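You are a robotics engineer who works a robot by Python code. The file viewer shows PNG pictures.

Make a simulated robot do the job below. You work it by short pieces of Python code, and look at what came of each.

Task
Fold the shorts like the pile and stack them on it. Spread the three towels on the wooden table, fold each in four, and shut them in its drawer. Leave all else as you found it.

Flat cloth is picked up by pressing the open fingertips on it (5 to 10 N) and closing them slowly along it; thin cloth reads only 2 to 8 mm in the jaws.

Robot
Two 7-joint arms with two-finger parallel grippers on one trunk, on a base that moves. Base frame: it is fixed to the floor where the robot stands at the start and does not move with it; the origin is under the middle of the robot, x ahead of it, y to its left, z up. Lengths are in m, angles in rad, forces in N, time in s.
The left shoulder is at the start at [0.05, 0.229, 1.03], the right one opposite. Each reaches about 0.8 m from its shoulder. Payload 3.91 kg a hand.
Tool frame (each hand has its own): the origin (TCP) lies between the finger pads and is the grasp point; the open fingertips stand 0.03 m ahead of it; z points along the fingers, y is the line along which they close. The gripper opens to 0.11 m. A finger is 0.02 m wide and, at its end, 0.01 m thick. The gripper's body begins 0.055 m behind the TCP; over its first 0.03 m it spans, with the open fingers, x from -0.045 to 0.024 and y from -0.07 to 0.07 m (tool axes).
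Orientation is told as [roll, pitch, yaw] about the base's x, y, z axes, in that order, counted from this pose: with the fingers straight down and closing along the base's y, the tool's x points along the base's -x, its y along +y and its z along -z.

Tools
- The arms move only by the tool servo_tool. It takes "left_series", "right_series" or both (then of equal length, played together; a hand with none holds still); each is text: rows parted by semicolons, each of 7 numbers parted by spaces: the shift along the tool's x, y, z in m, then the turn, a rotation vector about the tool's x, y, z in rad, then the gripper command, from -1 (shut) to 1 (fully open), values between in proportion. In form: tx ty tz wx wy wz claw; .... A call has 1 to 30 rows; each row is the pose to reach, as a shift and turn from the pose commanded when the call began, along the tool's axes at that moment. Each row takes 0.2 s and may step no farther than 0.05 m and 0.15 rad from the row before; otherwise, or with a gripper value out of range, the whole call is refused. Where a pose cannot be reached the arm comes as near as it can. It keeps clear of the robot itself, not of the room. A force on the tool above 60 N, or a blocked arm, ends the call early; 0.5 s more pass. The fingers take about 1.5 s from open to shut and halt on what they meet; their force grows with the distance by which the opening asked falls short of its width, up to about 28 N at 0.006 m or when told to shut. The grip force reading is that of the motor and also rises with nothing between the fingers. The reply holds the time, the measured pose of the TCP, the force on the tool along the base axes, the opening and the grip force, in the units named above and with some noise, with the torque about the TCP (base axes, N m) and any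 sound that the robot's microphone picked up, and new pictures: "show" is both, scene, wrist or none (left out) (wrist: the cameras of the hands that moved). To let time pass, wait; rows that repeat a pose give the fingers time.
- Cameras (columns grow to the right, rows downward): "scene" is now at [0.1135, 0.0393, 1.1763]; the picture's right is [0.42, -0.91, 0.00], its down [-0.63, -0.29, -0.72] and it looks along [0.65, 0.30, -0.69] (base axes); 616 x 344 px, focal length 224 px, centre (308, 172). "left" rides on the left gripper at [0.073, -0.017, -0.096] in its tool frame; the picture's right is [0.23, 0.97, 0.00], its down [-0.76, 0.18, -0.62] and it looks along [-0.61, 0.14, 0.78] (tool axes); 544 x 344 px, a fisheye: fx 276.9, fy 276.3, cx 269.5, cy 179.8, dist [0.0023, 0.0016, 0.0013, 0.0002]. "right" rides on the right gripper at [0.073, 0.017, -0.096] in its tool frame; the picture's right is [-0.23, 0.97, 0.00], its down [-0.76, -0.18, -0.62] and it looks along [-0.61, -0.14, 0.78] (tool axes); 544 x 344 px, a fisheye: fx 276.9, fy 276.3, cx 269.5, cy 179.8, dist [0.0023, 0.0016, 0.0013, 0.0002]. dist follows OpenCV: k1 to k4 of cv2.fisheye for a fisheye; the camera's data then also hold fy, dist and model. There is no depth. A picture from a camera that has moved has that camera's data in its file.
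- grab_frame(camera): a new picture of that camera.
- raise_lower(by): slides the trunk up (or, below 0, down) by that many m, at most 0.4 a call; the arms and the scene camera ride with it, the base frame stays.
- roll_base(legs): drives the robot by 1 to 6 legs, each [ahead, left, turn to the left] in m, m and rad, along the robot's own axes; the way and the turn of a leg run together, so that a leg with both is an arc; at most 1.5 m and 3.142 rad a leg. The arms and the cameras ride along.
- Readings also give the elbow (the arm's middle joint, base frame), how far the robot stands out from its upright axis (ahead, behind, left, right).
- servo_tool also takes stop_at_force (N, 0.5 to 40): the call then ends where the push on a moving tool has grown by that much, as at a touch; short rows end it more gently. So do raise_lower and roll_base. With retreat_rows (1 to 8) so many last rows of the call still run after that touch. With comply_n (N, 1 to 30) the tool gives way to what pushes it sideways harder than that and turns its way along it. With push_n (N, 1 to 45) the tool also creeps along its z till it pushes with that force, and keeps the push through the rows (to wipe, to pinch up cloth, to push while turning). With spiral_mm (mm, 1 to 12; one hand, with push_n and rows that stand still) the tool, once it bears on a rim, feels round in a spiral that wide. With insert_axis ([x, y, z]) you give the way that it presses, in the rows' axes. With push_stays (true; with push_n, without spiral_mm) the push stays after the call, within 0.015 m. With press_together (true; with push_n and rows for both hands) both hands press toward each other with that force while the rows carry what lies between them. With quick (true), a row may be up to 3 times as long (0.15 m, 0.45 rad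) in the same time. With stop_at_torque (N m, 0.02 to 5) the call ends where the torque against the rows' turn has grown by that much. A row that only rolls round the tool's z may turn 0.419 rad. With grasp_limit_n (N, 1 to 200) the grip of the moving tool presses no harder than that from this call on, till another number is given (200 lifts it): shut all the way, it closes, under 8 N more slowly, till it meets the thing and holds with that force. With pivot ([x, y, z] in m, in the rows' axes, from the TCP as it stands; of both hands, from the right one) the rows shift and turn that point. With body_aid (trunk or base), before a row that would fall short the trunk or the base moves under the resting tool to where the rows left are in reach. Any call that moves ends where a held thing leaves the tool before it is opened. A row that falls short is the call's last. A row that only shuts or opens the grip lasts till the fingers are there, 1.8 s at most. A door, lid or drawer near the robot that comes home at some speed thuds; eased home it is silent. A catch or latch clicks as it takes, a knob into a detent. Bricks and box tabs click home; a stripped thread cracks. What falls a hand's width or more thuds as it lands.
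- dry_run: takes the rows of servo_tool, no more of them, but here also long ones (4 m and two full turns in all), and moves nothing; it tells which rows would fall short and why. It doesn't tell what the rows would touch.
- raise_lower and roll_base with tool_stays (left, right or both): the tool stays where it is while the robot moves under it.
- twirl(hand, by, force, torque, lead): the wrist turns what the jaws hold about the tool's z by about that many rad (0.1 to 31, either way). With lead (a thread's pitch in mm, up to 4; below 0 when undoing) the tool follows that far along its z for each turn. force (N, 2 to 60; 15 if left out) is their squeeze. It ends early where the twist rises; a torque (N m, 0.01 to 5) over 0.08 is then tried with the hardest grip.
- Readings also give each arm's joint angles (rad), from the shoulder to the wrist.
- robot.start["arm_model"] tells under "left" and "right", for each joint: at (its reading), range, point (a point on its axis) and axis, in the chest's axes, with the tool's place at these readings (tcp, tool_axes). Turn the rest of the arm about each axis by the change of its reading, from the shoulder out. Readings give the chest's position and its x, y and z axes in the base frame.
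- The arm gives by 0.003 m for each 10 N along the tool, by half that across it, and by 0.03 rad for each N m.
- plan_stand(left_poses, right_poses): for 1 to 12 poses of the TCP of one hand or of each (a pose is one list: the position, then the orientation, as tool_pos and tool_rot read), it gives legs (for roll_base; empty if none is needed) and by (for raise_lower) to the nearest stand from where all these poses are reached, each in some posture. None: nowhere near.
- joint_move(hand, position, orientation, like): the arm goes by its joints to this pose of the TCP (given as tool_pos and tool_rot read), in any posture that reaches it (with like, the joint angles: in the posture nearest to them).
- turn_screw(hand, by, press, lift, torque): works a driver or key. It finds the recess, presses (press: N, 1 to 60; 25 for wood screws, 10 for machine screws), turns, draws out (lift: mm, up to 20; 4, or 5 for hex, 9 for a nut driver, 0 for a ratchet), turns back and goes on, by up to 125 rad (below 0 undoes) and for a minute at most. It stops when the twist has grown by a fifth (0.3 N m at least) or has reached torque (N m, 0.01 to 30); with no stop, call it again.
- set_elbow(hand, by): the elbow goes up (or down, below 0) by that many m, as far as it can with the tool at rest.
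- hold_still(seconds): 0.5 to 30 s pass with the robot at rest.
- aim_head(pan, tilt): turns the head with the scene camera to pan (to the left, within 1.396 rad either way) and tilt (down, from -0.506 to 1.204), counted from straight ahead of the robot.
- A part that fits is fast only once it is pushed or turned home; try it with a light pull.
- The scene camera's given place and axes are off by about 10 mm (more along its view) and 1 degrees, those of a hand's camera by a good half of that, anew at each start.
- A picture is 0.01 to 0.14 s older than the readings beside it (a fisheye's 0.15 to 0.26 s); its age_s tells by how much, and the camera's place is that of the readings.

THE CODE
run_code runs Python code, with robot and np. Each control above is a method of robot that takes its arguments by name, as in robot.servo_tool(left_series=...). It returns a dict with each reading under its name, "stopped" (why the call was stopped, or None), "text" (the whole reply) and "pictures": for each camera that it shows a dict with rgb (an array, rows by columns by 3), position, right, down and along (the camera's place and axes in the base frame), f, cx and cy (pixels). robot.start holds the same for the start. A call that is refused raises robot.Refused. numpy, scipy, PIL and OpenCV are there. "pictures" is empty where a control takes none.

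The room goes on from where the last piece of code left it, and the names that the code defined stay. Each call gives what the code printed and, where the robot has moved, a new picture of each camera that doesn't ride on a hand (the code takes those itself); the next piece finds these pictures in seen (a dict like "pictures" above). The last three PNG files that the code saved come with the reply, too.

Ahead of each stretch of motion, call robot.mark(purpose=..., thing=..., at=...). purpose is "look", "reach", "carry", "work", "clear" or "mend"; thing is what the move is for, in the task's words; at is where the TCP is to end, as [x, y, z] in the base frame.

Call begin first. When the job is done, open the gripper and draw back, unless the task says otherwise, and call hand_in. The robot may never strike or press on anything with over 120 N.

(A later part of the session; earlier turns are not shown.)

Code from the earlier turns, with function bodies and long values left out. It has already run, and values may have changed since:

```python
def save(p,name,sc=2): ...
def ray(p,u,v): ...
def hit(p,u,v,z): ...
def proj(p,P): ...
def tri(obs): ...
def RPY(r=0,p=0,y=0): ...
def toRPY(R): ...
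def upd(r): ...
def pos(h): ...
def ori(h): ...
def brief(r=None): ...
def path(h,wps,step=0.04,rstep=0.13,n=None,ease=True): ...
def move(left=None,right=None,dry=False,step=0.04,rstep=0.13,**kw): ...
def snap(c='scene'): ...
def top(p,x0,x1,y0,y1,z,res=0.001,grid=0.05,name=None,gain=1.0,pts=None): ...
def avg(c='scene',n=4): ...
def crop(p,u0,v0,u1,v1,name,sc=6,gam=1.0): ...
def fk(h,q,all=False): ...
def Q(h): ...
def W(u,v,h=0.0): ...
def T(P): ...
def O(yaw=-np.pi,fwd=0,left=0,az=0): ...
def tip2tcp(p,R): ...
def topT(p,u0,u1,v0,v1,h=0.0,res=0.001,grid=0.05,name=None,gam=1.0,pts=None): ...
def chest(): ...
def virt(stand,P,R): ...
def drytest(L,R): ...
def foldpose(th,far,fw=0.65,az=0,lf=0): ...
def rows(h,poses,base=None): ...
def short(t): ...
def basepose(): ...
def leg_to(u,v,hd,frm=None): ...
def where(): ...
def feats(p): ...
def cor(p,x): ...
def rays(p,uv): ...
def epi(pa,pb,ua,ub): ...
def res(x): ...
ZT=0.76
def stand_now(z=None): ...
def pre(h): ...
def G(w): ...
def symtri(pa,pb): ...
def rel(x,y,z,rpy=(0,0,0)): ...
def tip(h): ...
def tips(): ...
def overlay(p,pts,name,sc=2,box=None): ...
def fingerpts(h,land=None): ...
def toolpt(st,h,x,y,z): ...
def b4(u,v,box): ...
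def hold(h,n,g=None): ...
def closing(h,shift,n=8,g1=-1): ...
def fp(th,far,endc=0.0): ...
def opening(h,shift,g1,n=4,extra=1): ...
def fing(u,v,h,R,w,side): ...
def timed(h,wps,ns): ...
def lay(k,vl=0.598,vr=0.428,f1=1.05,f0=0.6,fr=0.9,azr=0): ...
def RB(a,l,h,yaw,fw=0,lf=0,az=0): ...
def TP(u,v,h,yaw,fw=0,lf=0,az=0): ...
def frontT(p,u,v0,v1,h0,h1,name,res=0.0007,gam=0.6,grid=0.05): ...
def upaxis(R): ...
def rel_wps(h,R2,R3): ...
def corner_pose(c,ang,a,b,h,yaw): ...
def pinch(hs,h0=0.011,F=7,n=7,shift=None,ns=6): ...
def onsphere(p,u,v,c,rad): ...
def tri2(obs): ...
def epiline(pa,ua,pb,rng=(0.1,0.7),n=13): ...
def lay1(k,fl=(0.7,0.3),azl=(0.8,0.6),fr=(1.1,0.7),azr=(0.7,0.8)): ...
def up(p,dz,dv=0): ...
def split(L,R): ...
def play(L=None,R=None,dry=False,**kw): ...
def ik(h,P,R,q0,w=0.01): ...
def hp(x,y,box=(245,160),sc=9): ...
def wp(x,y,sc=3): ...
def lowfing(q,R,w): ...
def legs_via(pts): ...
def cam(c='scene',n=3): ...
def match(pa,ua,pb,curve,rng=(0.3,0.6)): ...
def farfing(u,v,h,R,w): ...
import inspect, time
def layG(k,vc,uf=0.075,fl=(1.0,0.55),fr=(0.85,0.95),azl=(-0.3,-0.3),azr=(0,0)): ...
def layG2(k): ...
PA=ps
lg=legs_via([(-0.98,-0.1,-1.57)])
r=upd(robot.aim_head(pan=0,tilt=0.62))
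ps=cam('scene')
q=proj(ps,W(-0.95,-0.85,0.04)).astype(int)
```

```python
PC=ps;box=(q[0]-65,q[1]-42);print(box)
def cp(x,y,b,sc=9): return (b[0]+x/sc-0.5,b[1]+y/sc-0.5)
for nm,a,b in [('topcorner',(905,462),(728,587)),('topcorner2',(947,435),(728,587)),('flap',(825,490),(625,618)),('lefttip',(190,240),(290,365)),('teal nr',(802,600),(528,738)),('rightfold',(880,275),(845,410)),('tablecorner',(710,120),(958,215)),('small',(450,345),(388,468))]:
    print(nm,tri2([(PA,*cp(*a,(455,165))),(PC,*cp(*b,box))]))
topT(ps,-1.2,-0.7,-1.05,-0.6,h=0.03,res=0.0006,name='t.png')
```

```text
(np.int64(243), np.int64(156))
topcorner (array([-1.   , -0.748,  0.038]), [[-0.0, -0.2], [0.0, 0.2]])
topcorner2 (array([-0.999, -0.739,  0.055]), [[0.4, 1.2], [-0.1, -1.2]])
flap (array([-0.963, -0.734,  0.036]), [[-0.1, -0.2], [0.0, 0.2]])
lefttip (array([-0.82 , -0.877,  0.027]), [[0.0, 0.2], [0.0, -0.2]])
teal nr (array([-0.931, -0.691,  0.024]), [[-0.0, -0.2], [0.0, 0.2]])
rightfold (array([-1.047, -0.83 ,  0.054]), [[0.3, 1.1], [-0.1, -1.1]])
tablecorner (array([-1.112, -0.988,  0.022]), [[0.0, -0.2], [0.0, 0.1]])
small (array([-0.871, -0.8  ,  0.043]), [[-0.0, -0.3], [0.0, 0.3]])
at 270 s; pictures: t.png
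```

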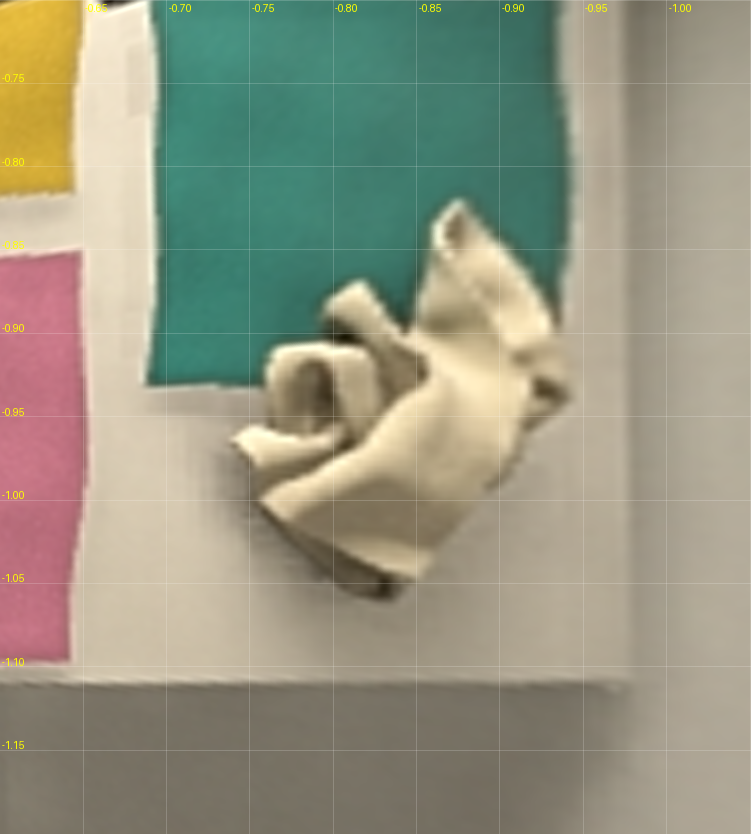

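```python
wp_=[(*TP(-0.975,-0.70,0.135,-np.pi,0.55,0,-1.75),G(0.05))]
t=move(left=wp_,dry=True)
if 'every row' in str(t):
    robot.mark(purpose='reach',thing='cream towel',at=wp_[-1][0].tolist())
    r=move(left=wp_);brief();tips()
    pl=cam('left'); save(pl,'l.png',2)
    q=proj(pl,W(-0.95,-0.83,0.04)).astype(int);print(q);crop(pl,q[0]-190,max(q[1]-130,0),q[0]+170,q[1]+130,'c.png',3,1.2)
```

```text
dry: every row is in reach
t 272.4 stopped None base [-0.3924, -0.1769, -1.473] chestz 1.1947
  left [-0.3461, -0.7592, 0.9205] [0.003, 0.548, 1.475] F [-2.7, 1.2, -1.9] w 0.0502 gf 0.0 elb [-0.0872, -0.501, 1.137]
  right [-0.665, -0.5772, 0.9454] [-0.553, -0.096, 0.253] F [0.7, 1.1, -0.1] w 0.0297 gf 0.0 elb [-0.923, -0.2949, 1.189]
  >> ["left joints allow a turn about the tool's z of: [1.222, -5.934]", 'stops so far: 1']
tips L [-0.975 -0.7    0.135] R [-1.271 -0.493  0.16 ]
[235   2]
at 272 s; pictures: scene, l.png, c.png
```

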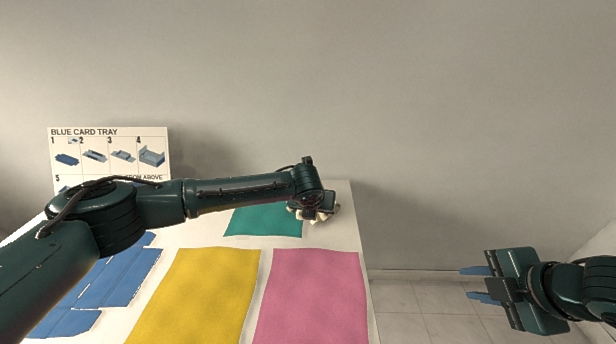

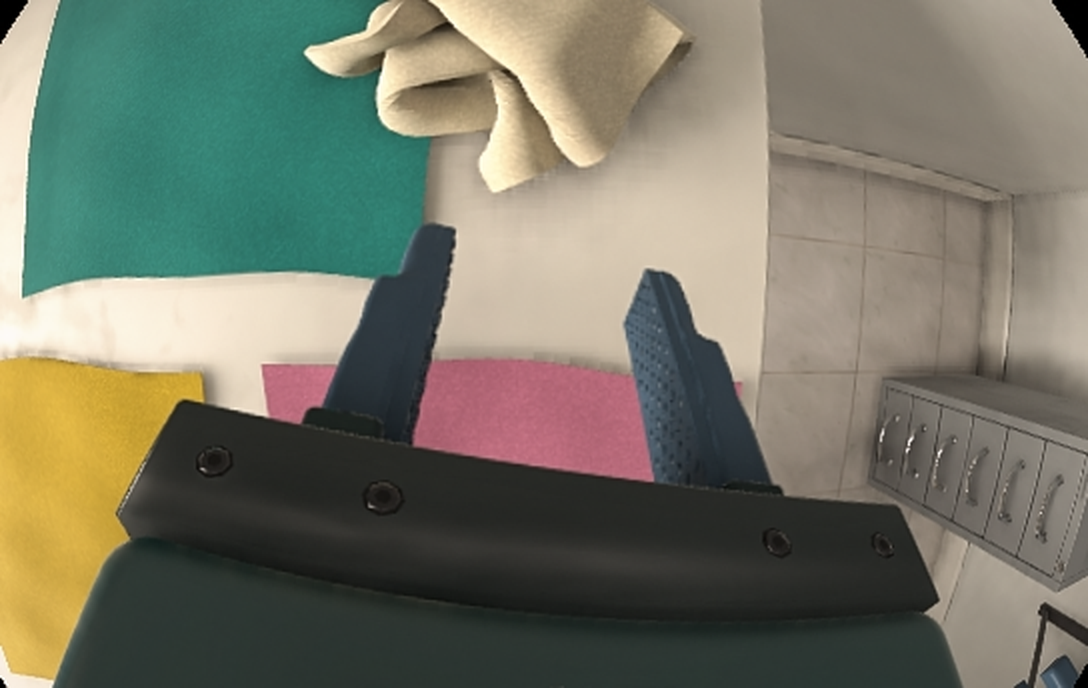

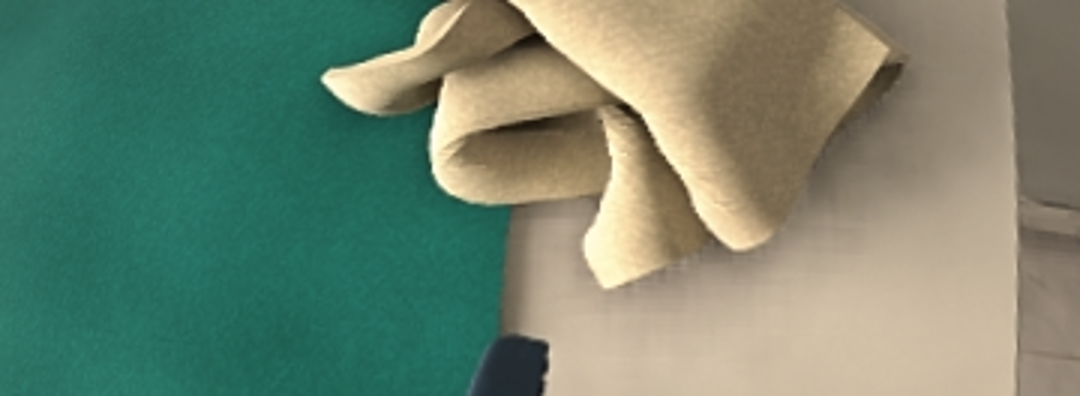

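```python
pl=cam('left',6);PLc=pl
crop(pl,220,20,320,105,'c.png',10,1.2)
crop(pl,140,0,240,75,'c2.png',10,1.2)
crop(pl,280,0,360,70,'c3.png',10,1.0)
```

```text
at 272 s; pictures: c.png, c2.png, c3.png
```

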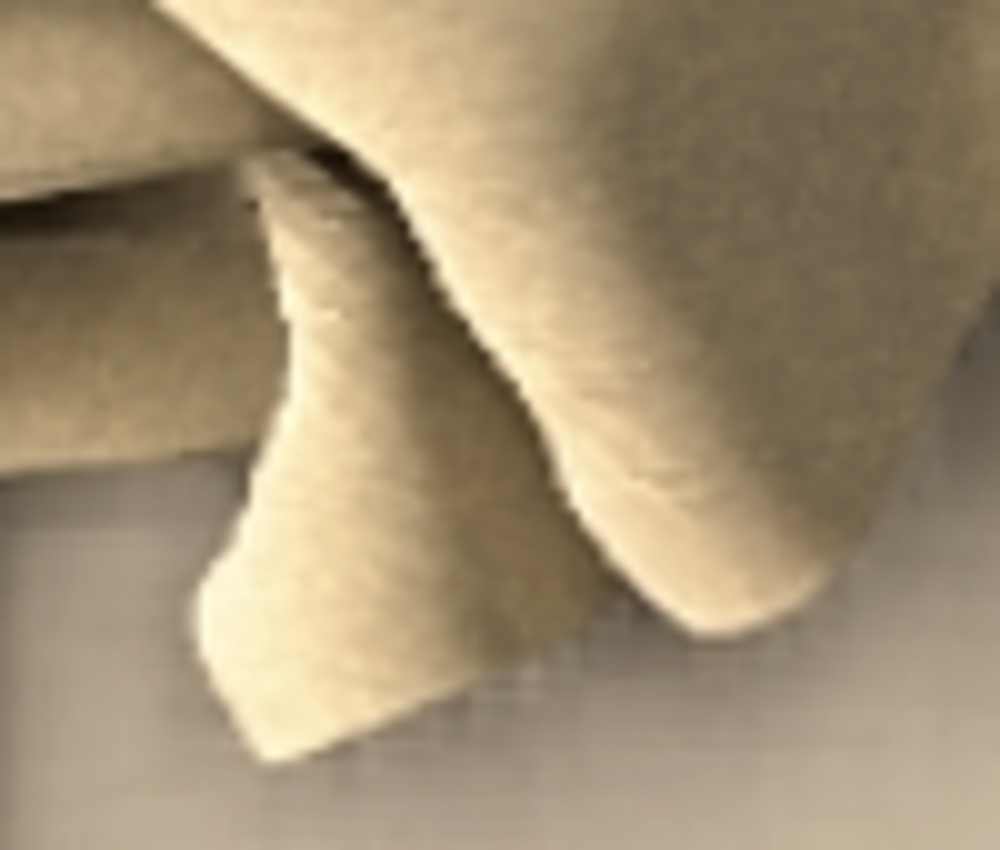

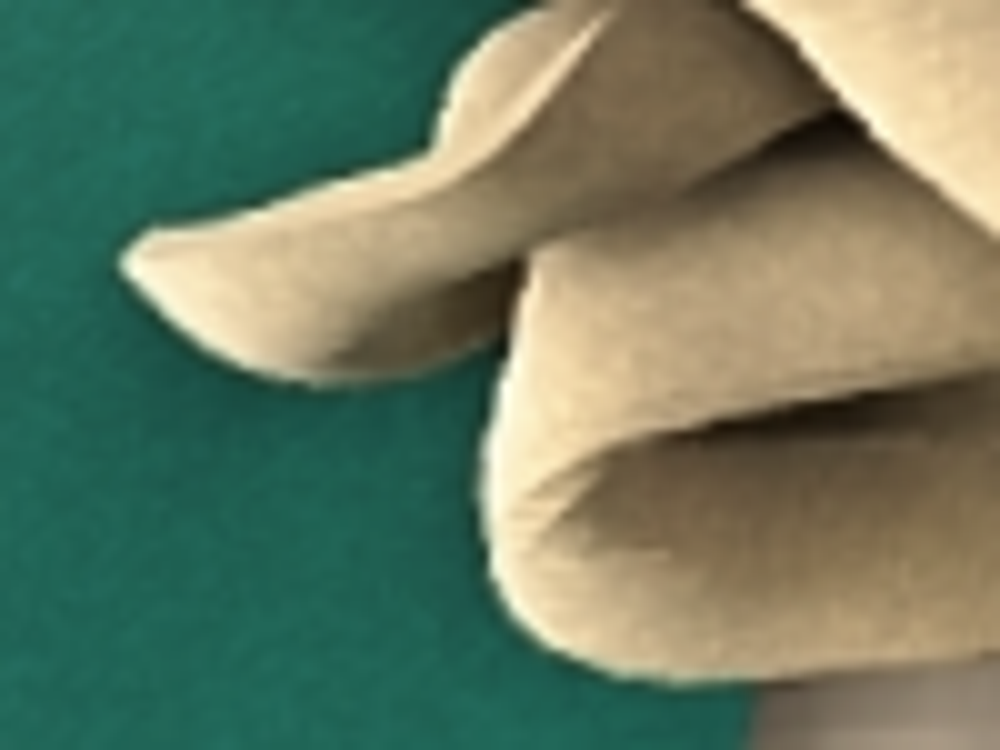

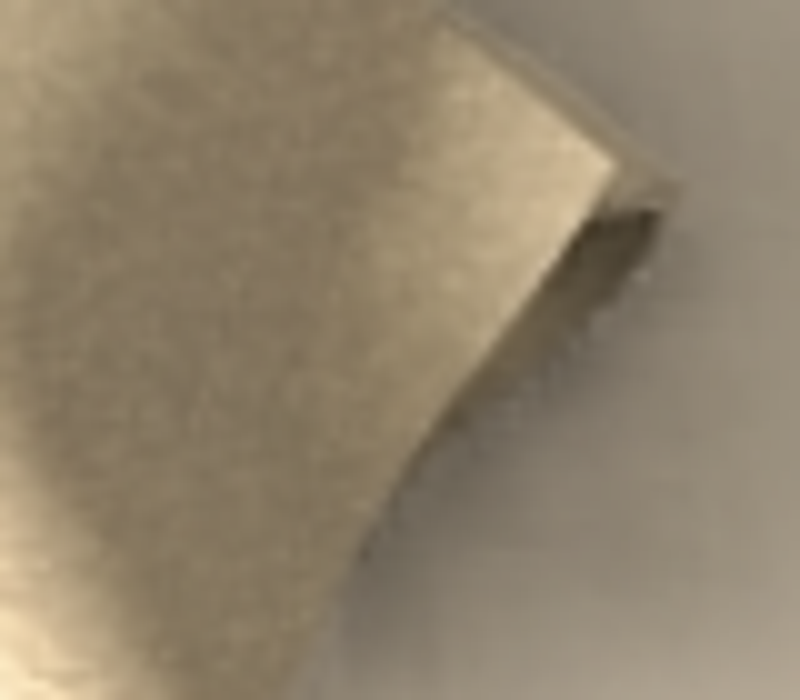

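```python
def w2(x,y): return (140+x/10-0.5,y/10-0.5)
print(tri2([(PLc,*w2(120,262)),(PC,*cp(388,468,box))]))
print(tri2([(PLc,*w2(120,262)),(PC,*cp(388,468,box)),(PA,*cp(450,345,(455,165)))]))
print('teal',tri2([(PLc,11.5,148),(PC,226.3,235.5)]), T(hit(PLc,11.5,148,ZT+0.026)))
print('flap',tri2([(PLc,220+27-0.5,20+76.2-0.5),(PC,*cp(625,618,box))]))
print('corner',tri2([(PLc,280+61.5-0.5,16-0.5),(PC,*cp(843,410,box))]))
crop(PC,275,190,320,225,'c.png',22,1.2)
crop(PA,495,185,540,220,'c2.png',22,1.2)
curve=[cp(388,465,box),cp(440,440,box),cp(480,418,box),cp(520,395,box)]
for pt in [(150,235),(300,205),(430,175),(520,120),(610,10)]:
    print(pt,match(PLc,w2(*pt),PC,curve,rng=(0.15,0.35)))
```

```text
(array([-0.87 , -0.81 ,  0.034]), [[-0.5, -0.1], [0.1, 0.1]])
(array([-0.873, -0.804,  0.041]), [[-0.6, 2.8], [0.6, -0.1], [-0.6, -0.6]])
teal (array([-0.693, -0.695,  0.026]), [[1.9, 0.9], [-0.5, -0.7]]) [-0.69  -0.697  0.026]
flap (array([-0.964, -0.739,  0.031]), [[-0.5, 0.1], [0.1, -0.0]])
corner (array([-1.044, -0.816,  0.062]), [[0.7, -0.3], [-0.1, 0.1]])
(150, 235) (array([-0.875, -0.81 ,  0.039]), np.float64(0.1))
(300, 205) (array([-0.895, -0.803,  0.058]), np.float64(0.0))
(430, 175) (array([-0.909, -0.798,  0.074]), np.float64(0.0))
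(520, 120) (array([-0.916, -0.802,  0.076]), np.float64(0.0))
(610, 10) (array([-0.921, -0.817,  0.066]), np.float64(0.0))
at 272 s; pictures: c.png, c2.png
```

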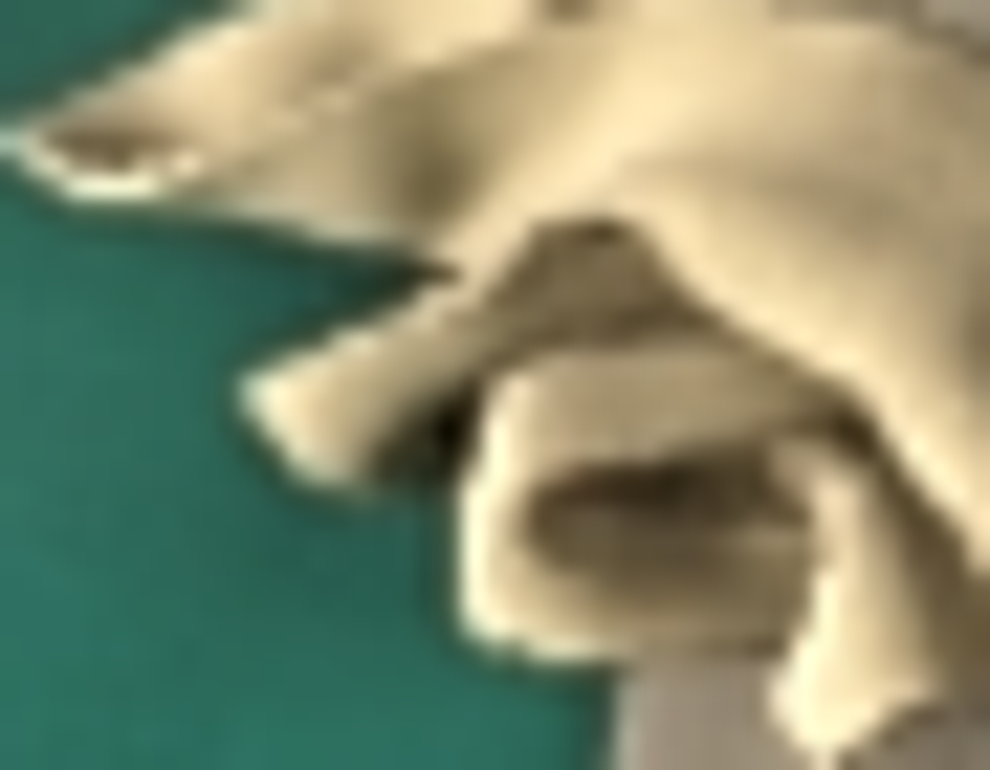

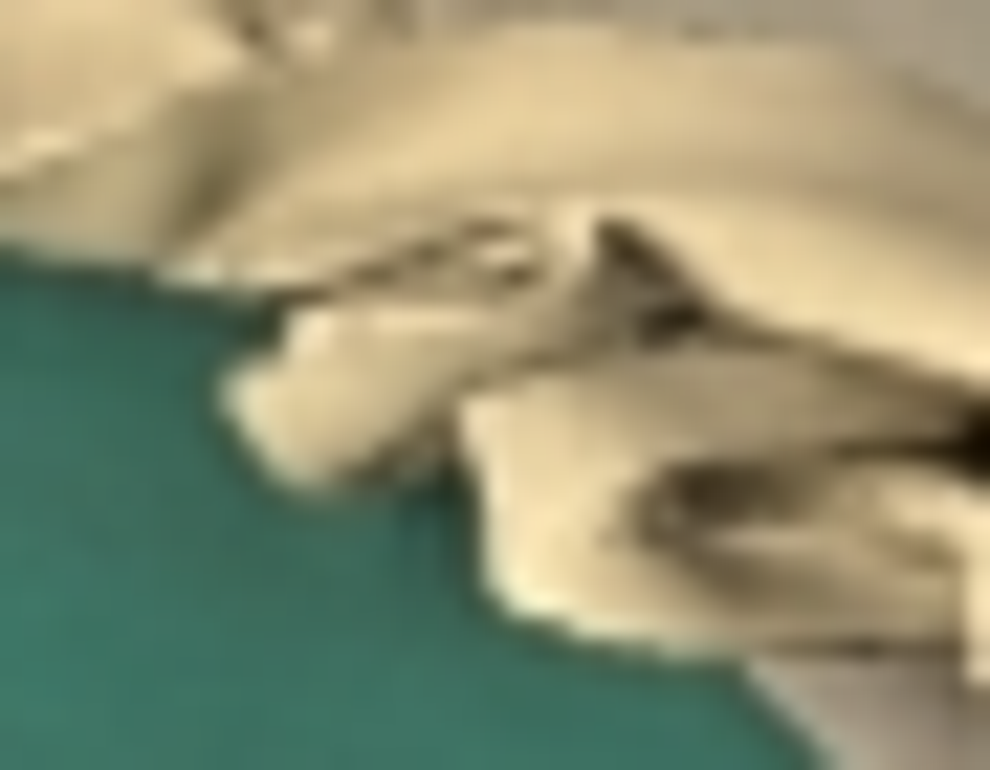

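```python
Rg=O(-np.pi,0.45,0,-1.45)
Rw=[(*TP(-1.12,-0.62,0.16,2.3,0.5,0.05,-1.5),G(0.034)),(*TP(-0.972,-0.725,0.085,-np.pi,0.55,0,-1.45),G(0.036))]
Lw=[(*TP(-0.82,-0.62,0.2,-2.4,0.4,-0.4,-1.6),G(0.05)),(*TP(-0.76,-0.58,0.26,-np.pi/2,0.2,-0.9,-1.5),G(0.05))]
L_=timed('left',Lw,[8,10]);R_=timed('right',Rw,[8,10])
t=play(L_,R_,dry=True)
print(short(drytest(None,[(*TP(-0.968,-0.757,0.03,-np.pi,0.45,0,-1.45),-1)])))
topT(PLc,-1.06,-0.88,-0.85,-0.70,h=0.034,res=0.0002,grid=0.01,name='t.png')
if 'every row' in str(t):
    robot.mark(purpose='reach',thing='cream towel',at=Rw[-1][0].tolist())
    r=play(L_,R_);brief();tips()
    pr=cam('right',5); save(pr,'r.png',2)
```

```text
dry: every row is in reach
right hand would fall short: row 1 (row 1: the arm would meet the other arm; short by 0.098 m and 0.349 rad; the last pose is in reach with the trunk 
t 276.6 stopped None base [-0.3924, -0.177, -1.473] chestz 1.1947
  left [-0.1203, -0.6301, 1.0383] [0.277, -0.888, -3.122] F [-1.2, 0.5, -0.9] w 0.0502 gf 0.1 elb [0.133, -0.297, 1.1499]
  right [-0.3463, -0.784, 0.8705] [-0.003, 0.55, 1.77] F [1.2, 1.7, -0.5] w 0.0356 gf 0.2 elb [-0.6241, -0.5399, 1.0869]
  >> ["left joints allow a turn about the tool's z of: [1.92, -4.363]", "right joints allow a turn about the tool's z of: [5.411, -1.047]", 'stops so far: 1']
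tips L [-0.76  -0.581  0.26 ] R [-0.972 -0.725  0.085]
at 277 s; pictures: scene, t.png, r.png
```

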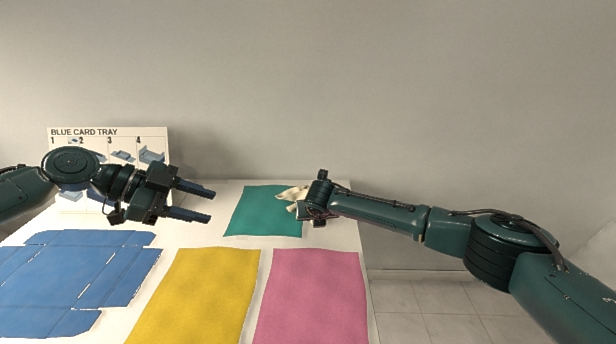

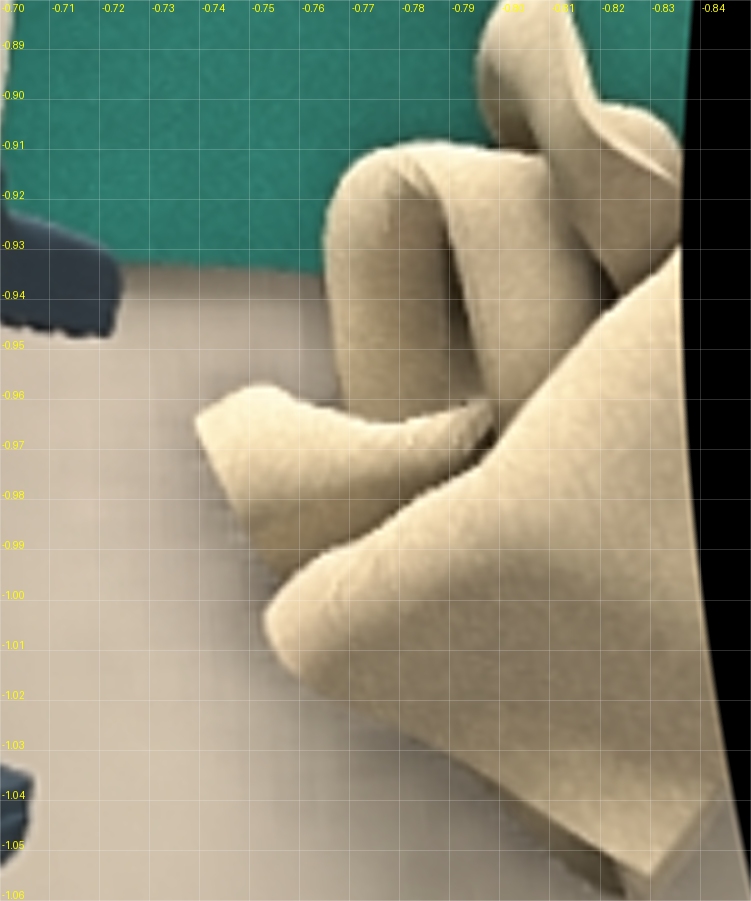

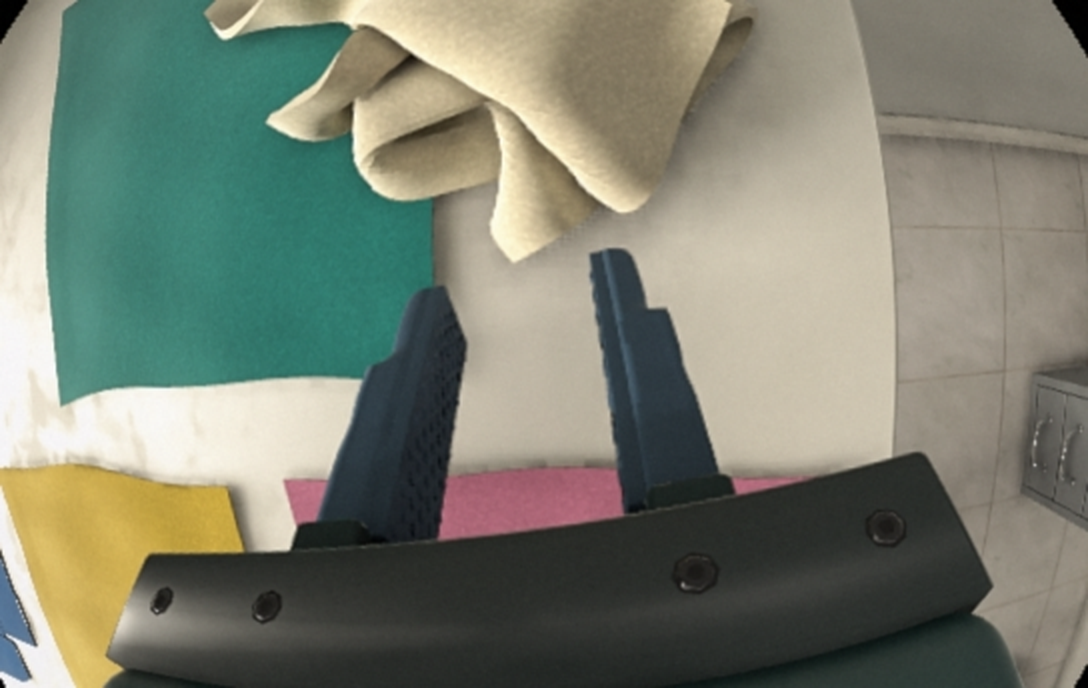

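```python
PRc=pr
print(tri2([(PRc,256.5,130.5),(PLc,246.5,95.7)]),tri2([(PRc,256.5,130.5),(PC,*cp(625,618,box))]))
print(tri2([(PRc,314,105.5),(PLc,291.5,83)]))
def footprint(P,R,w):
    return [T(P+R@[sx*0.01,sy*(w/2+t),0.03]) for sy in(-1,1) for sx in(-1,1) for t in(0,0.01)]
Pg,Rg=TP(-0.968,-0.751,0.031,-np.pi,0.5,0,-1.75)
fp_=footprint(Pg,Rg,0.036);print(np.round(fp_,3))
topT(PRc,-1.04,-0.90,-0.83,-0.70,h=0.032,res=0.0002,grid=0.01,name='t.png',pts=fp_)
print(short(drytest(None,[(Pg,Rg,-1)])))
```

```text
(array([-0.963, -0.737,  0.049]), [[0.4, 0.7], [-0.2, -0.5]]) (array([-0.962, -0.738,  0.033]), [[2.2, 0.2], [-0.5, -0.1]])
(array([-1.001, -0.749,  0.052]), [[0.4, 0.7], [-0.2, -0.5]])
[[-0.949 -0.746  0.026]
 [-0.939 -0.747  0.026]
 [-0.952 -0.763  0.036]
 [-0.942 -0.765  0.036]
 [-0.984 -0.739  0.026]
 [-0.994 -0.737  0.026]
 [-0.987 -0.756  0.036]
 [-0.997 -0.755  0.036]]
every row is in reach
at 277 s; pictures: scene, t.png
```

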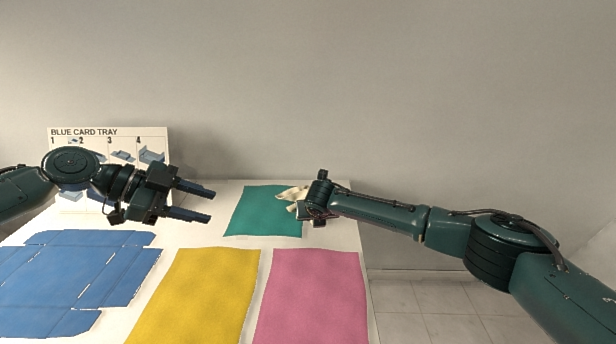

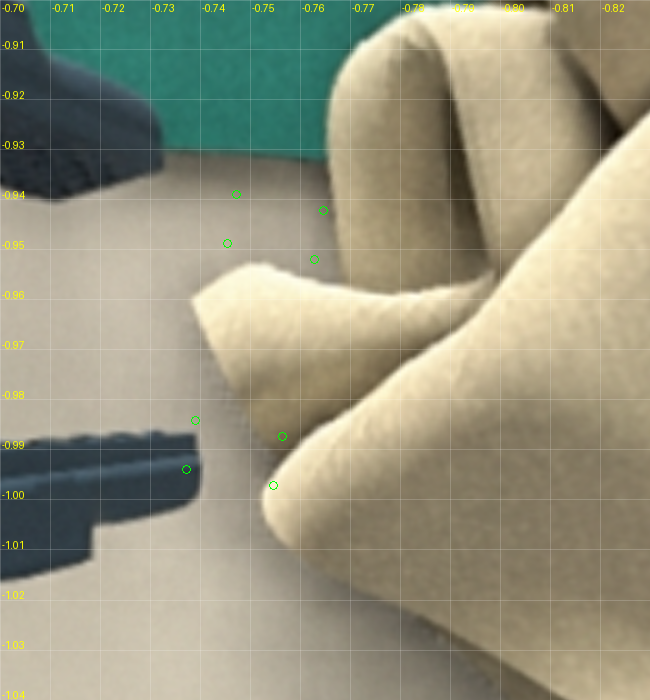

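```python
Pg,Rg=TP(-0.964,-0.752,0.036,-np.pi,0.5,0,-1.7)
wp_=[(*TP(-0.965,-0.742,0.055,-np.pi,0.5,0,-1.68),G(0.036)),(Pg,Rg,G(0.036))]
robot.mark(purpose='reach',thing='cream towel',at=Pg.tolist())
r=move(right=wp_,step=0.02);brief();tips()
p0=cam('right')
r=pinch(['right'],h0=0.031,F=4,n=6,ns=3)
pr=cam('right'); save(p0,'r0.png',2); save(pr,'r.png',2)
```

```text
t 278.0 stopped None base [-0.3924, -0.1769, -1.473] chestz 1.1946
  left [-0.1204, -0.6301, 1.0382] [0.279, -0.886, -3.126] F [-1.3, 0.6, -1.2] w 0.0502 gf 0.0 elb [0.133, -0.297, 1.1499]
  right [-0.3316, -0.8112, 0.8225] [0.003, 0.501, 1.52] F [1.2, 1.8, -0.5] w 0.0356 gf 0.0 elb [-0.539, -0.524, 1.0729]
  >> ["right joints allow a turn about the tool's z of: [5.411, -1.047]", 'stops so far: 1']
tips L [-0.76  -0.581  0.26 ] R [-0.964 -0.752  0.036]
t 282.4 stopped None base [-0.3924, -0.177, -1.473] chestz 1.1947
  left [-0.1204, -0.6296, 1.0386] [0.279, -0.886, -3.126] F [-1.2, 0.7, -0.8] w 0.0502 gf 0.0 elb [0.133, -0.297, 1.1499]
  right [-0.33, -0.8173, 0.8124] [-0.002, 0.501, 1.526] F [3.1, 2.1, 3.4] w 0.004 gf 27.6 elb [-0.5222, -0.518, 1.071]
  >> ["right joints allow a turn about the tool's z of: [5.411, -0.873]", 'stops so far: 1']
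tips L [-0.76 -0.58  0.26] R [-0.962 -0.758  0.026]
at 282 s; pictures: scene, r0.png, r.png
```

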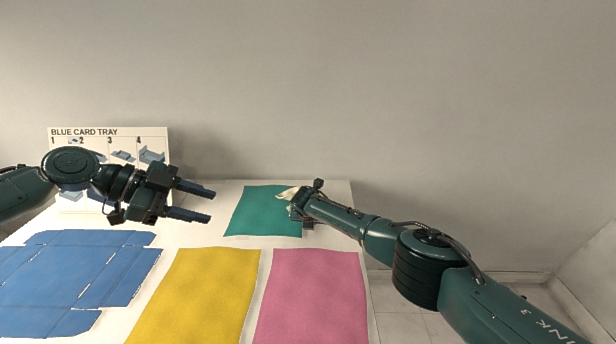

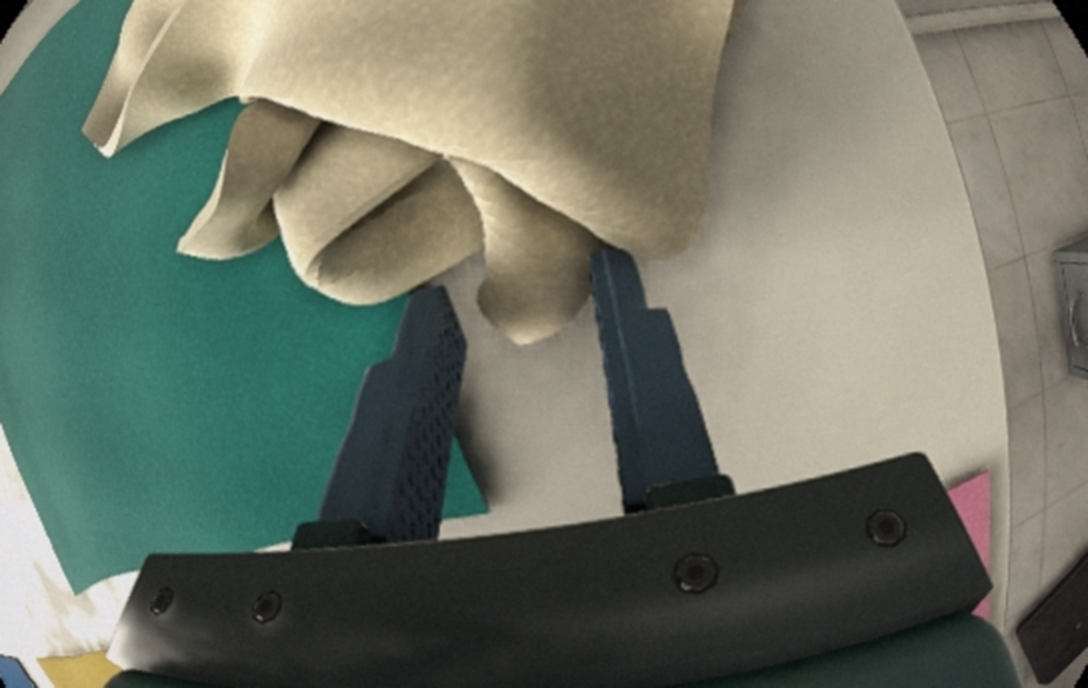

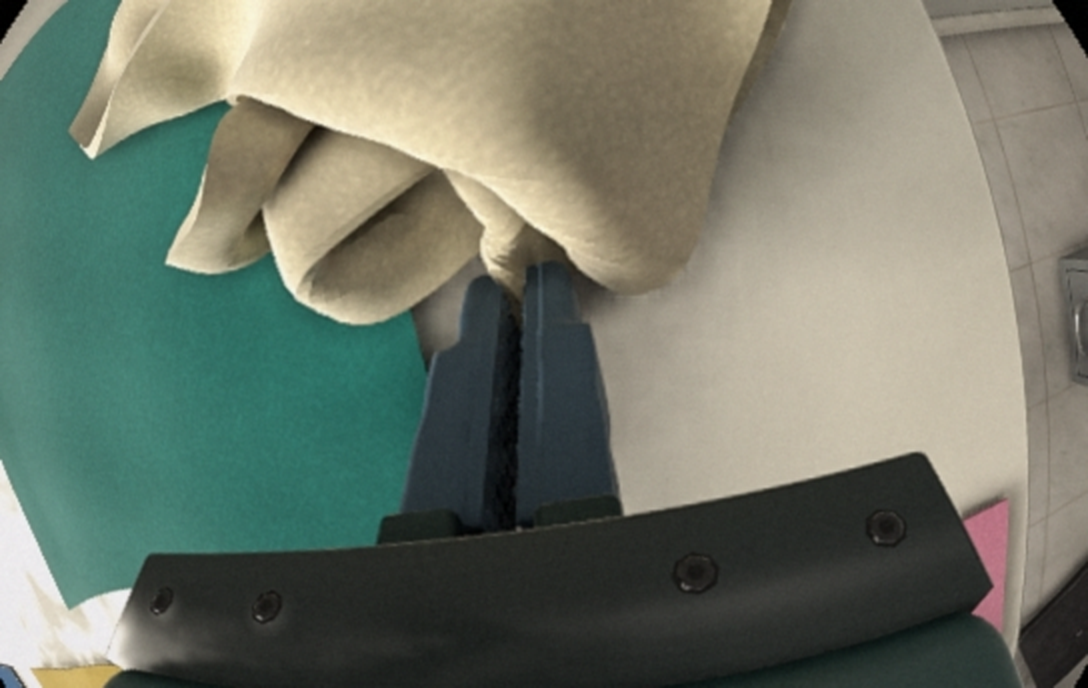

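```python
Rw=[(*TP(-0.968,-0.745,0.12,-np.pi,0.6,0,-1.65),-1),(*TP(-0.98,-0.72,0.36,-np.pi,0.9,0,-1.45),-1),(*RB(0.52,-0.05,0.58,-np.pi,1.0,0,0.25),-1)]
t=move(right=Rw,dry=True,step=0.033)
if 'every row' in str(t):
    robot.mark(purpose='carry',thing='cream towel',at=Rw[-1][0].tolist())
    r=move(right=Rw,step=0.033);brief();tips()
    time.sleep(1.0)
    ps=cam('scene'); save(ps,'s.png',2)
    pl=cam('left'); save(pl,'l.png',2)
    pr=cam('right'); save(pr,'r.png',2)
```

```text
dry: every row is in reach
t 286.7 stopped None base [-0.3924, -0.177, -1.473] chestz 1.1945
  left [-0.1205, -0.63, 1.0384] [0.277, -0.886, -3.124] F [-1.1, 0.5, -1.0] w 0.0502 gf 0.1 elb [0.133, -0.297, 1.1499]
  right [-0.4004, -0.6751, 1.3544] [0.014, 0.998, 1.923] F [1.1, 1.3, -1.0] w 0.0036 gf 28.0 elb [-0.7081, -0.5272, 1.2981]
  >> ["right joints allow a turn about the tool's z of: [5.411, -0.873]", 'stops so far: 1']
tips L [-0.76 -0.58  0.26] R [-1.013 -0.621  0.578]
at 290 s; pictures: scene, s.png, l.png, r.png
```

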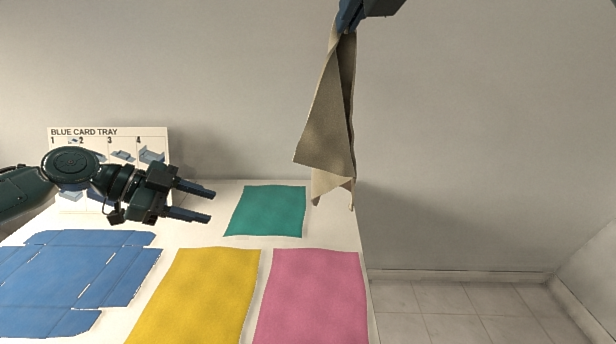

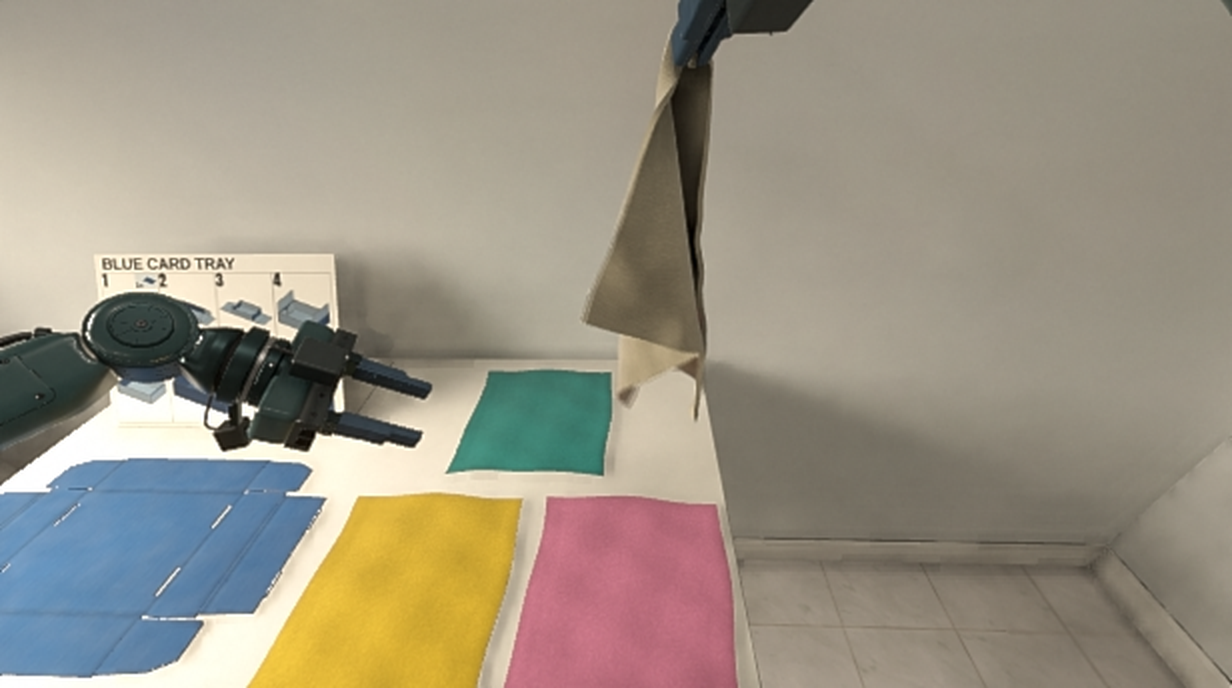

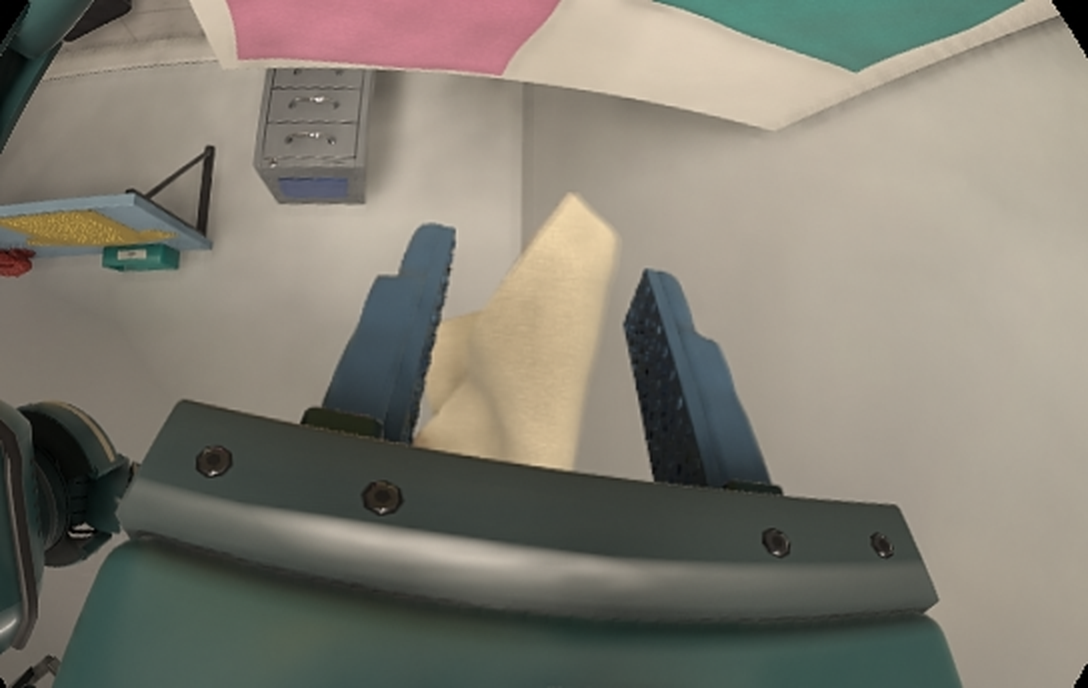

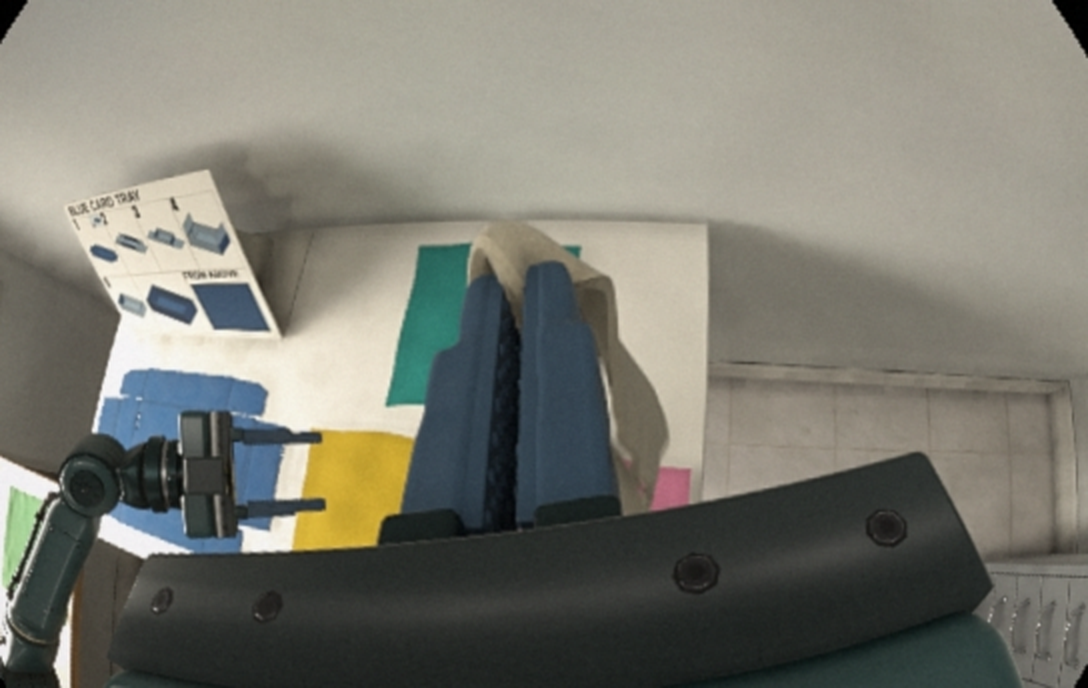

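```python
crop(ps,275,0,385,225,'c.png',5,0.9)
crop(pl,0,60,130,160,'c2.png',7,0.9)
tA=W(*tip('right'))
for rad in(0.225,0.24,0.255): print(rad,onsphere(ps,291.5,160,tA,rad))
E=epiline(ps,(291.5,160),pl,(0.3,0.6),16)
overlay(pl,[(e,(255,0,0)) for e in E],'l.png',3,box=(120,60,400,300))
print(np.round(T(np.array(E)),3))
print('bottom',tri2([(ps,313,202),(pl,286,96)]))
```

```text
0.225 ([array([-0.953, -0.426,  0.483]), array([-0.93 , -0.599,  0.37 ])], np.float64(0.19948888902747525))
0.24 ([array([-0.956, -0.402,  0.499]), array([-0.927, -0.624,  0.354])], np.float64(0.19948888902747525))
0.255 ([array([-0.959, -0.38 ,  0.513]), array([-0.924, -0.645,  0.341])], np.float64(0.19948888902747525))
[[-0.943 -0.502  0.434]
 [-0.941 -0.518  0.423]
 [-0.939 -0.535  0.412]
 [-0.936 -0.552  0.401]
 [-0.934 -0.568  0.39 ]
 [-0.932 -0.585  0.38 ]
 [-0.93  -0.602  0.369]
 [-0.927 -0.618  0.358]
 [-0.925 -0.635  0.347]
 [-0.923 -0.652  0.336]
 [-0.921 -0.668  0.325]
 [-0.919 -0.685  0.314]
 [-0.916 -0.702  0.304]
 [-0.914 -0.718  0.293]
 [-0.912 -0.735  0.282]
 [-0.91  -0.752  0.271]]
bottom (array([-0.968, -0.674,  0.18 ]), [[0.1, 3.7], [4.6, 5.2]])
at 290 s; pictures: c.png, c2.png, l.png
```

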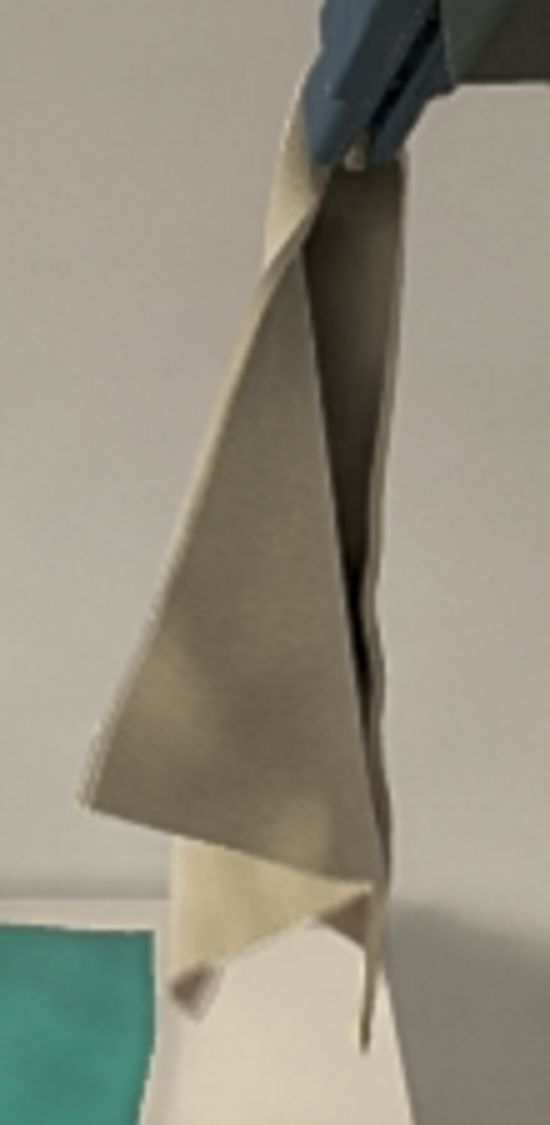

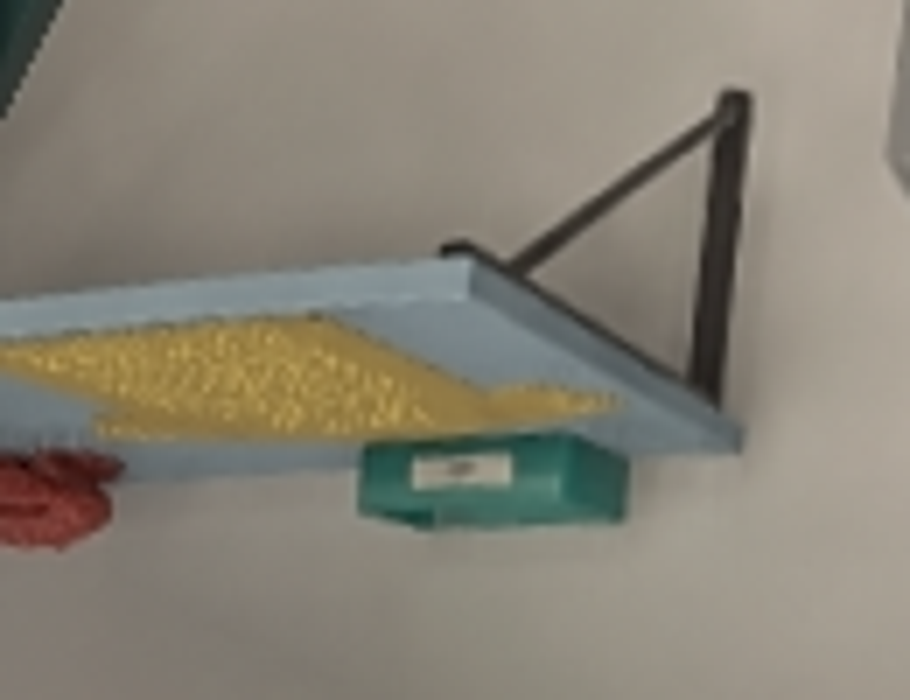

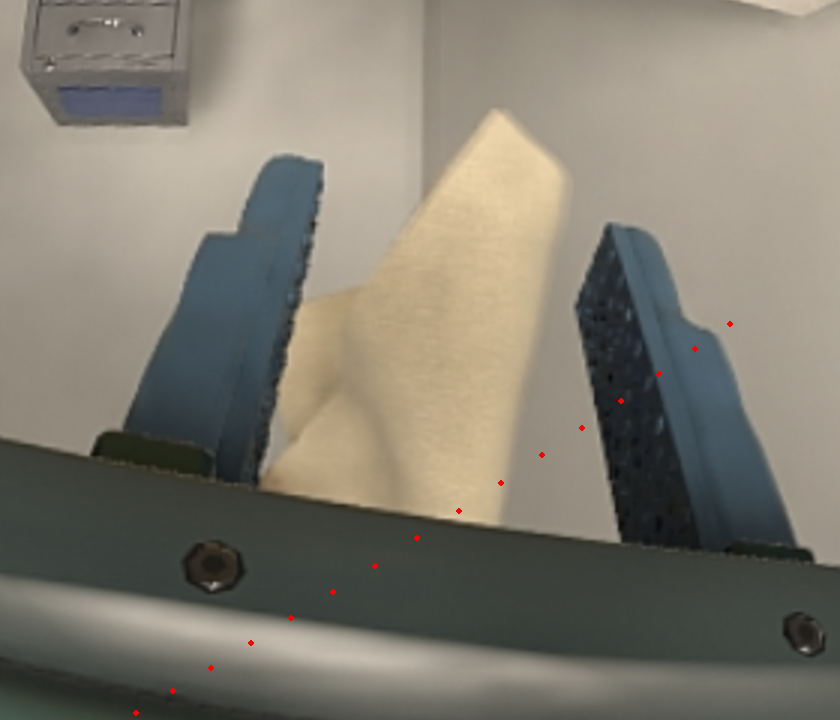

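```python
Lw=[(*TP(-0.865,-0.605,0.385,-np.pi/2,0,-1.38,-1.5),G(0.06))]
t=move(left=Lw,dry=True)
if 'every row' in str(t):
    robot.mark(purpose='reach',thing='cream towel (second corner)',at=Lw[-1][0].tolist())
    r=move(left=Lw);brief();tips()
    time.sleep(1.0)
    ps=cam('scene',2); crop(ps,235,0,385,225,'c.png',5,0.9)
    pl=cam('left',2); save(pl,'l.png',2)
```

```text
dry: every row is in reach
t 293.3 stopped None base [-0.3924, -0.1769, -1.473] chestz 1.1949
  left [-0.2167, -0.6656, 1.1514] [-0.002, -1.384, -2.995] F [-0.9, 0.5, -0.8] w 0.0594 gf 0.0 elb [0.092, -0.3719, 1.1249]
  right [-0.4002, -0.6752, 1.3541] [0.014, 0.998, 1.922] F [0.8, 1.2, -1.1] w 0.0036 gf 28.0 elb [-0.7081, -0.5272, 1.2981]
  >> ["left joints allow a turn about the tool's z of: [2.094, -4.363]", 'stops so far: 1']
tips L [-0.865 -0.603  0.386] R [-1.013 -0.621  0.578]
at 294 s; pictures: scene, c.png, l.png
```

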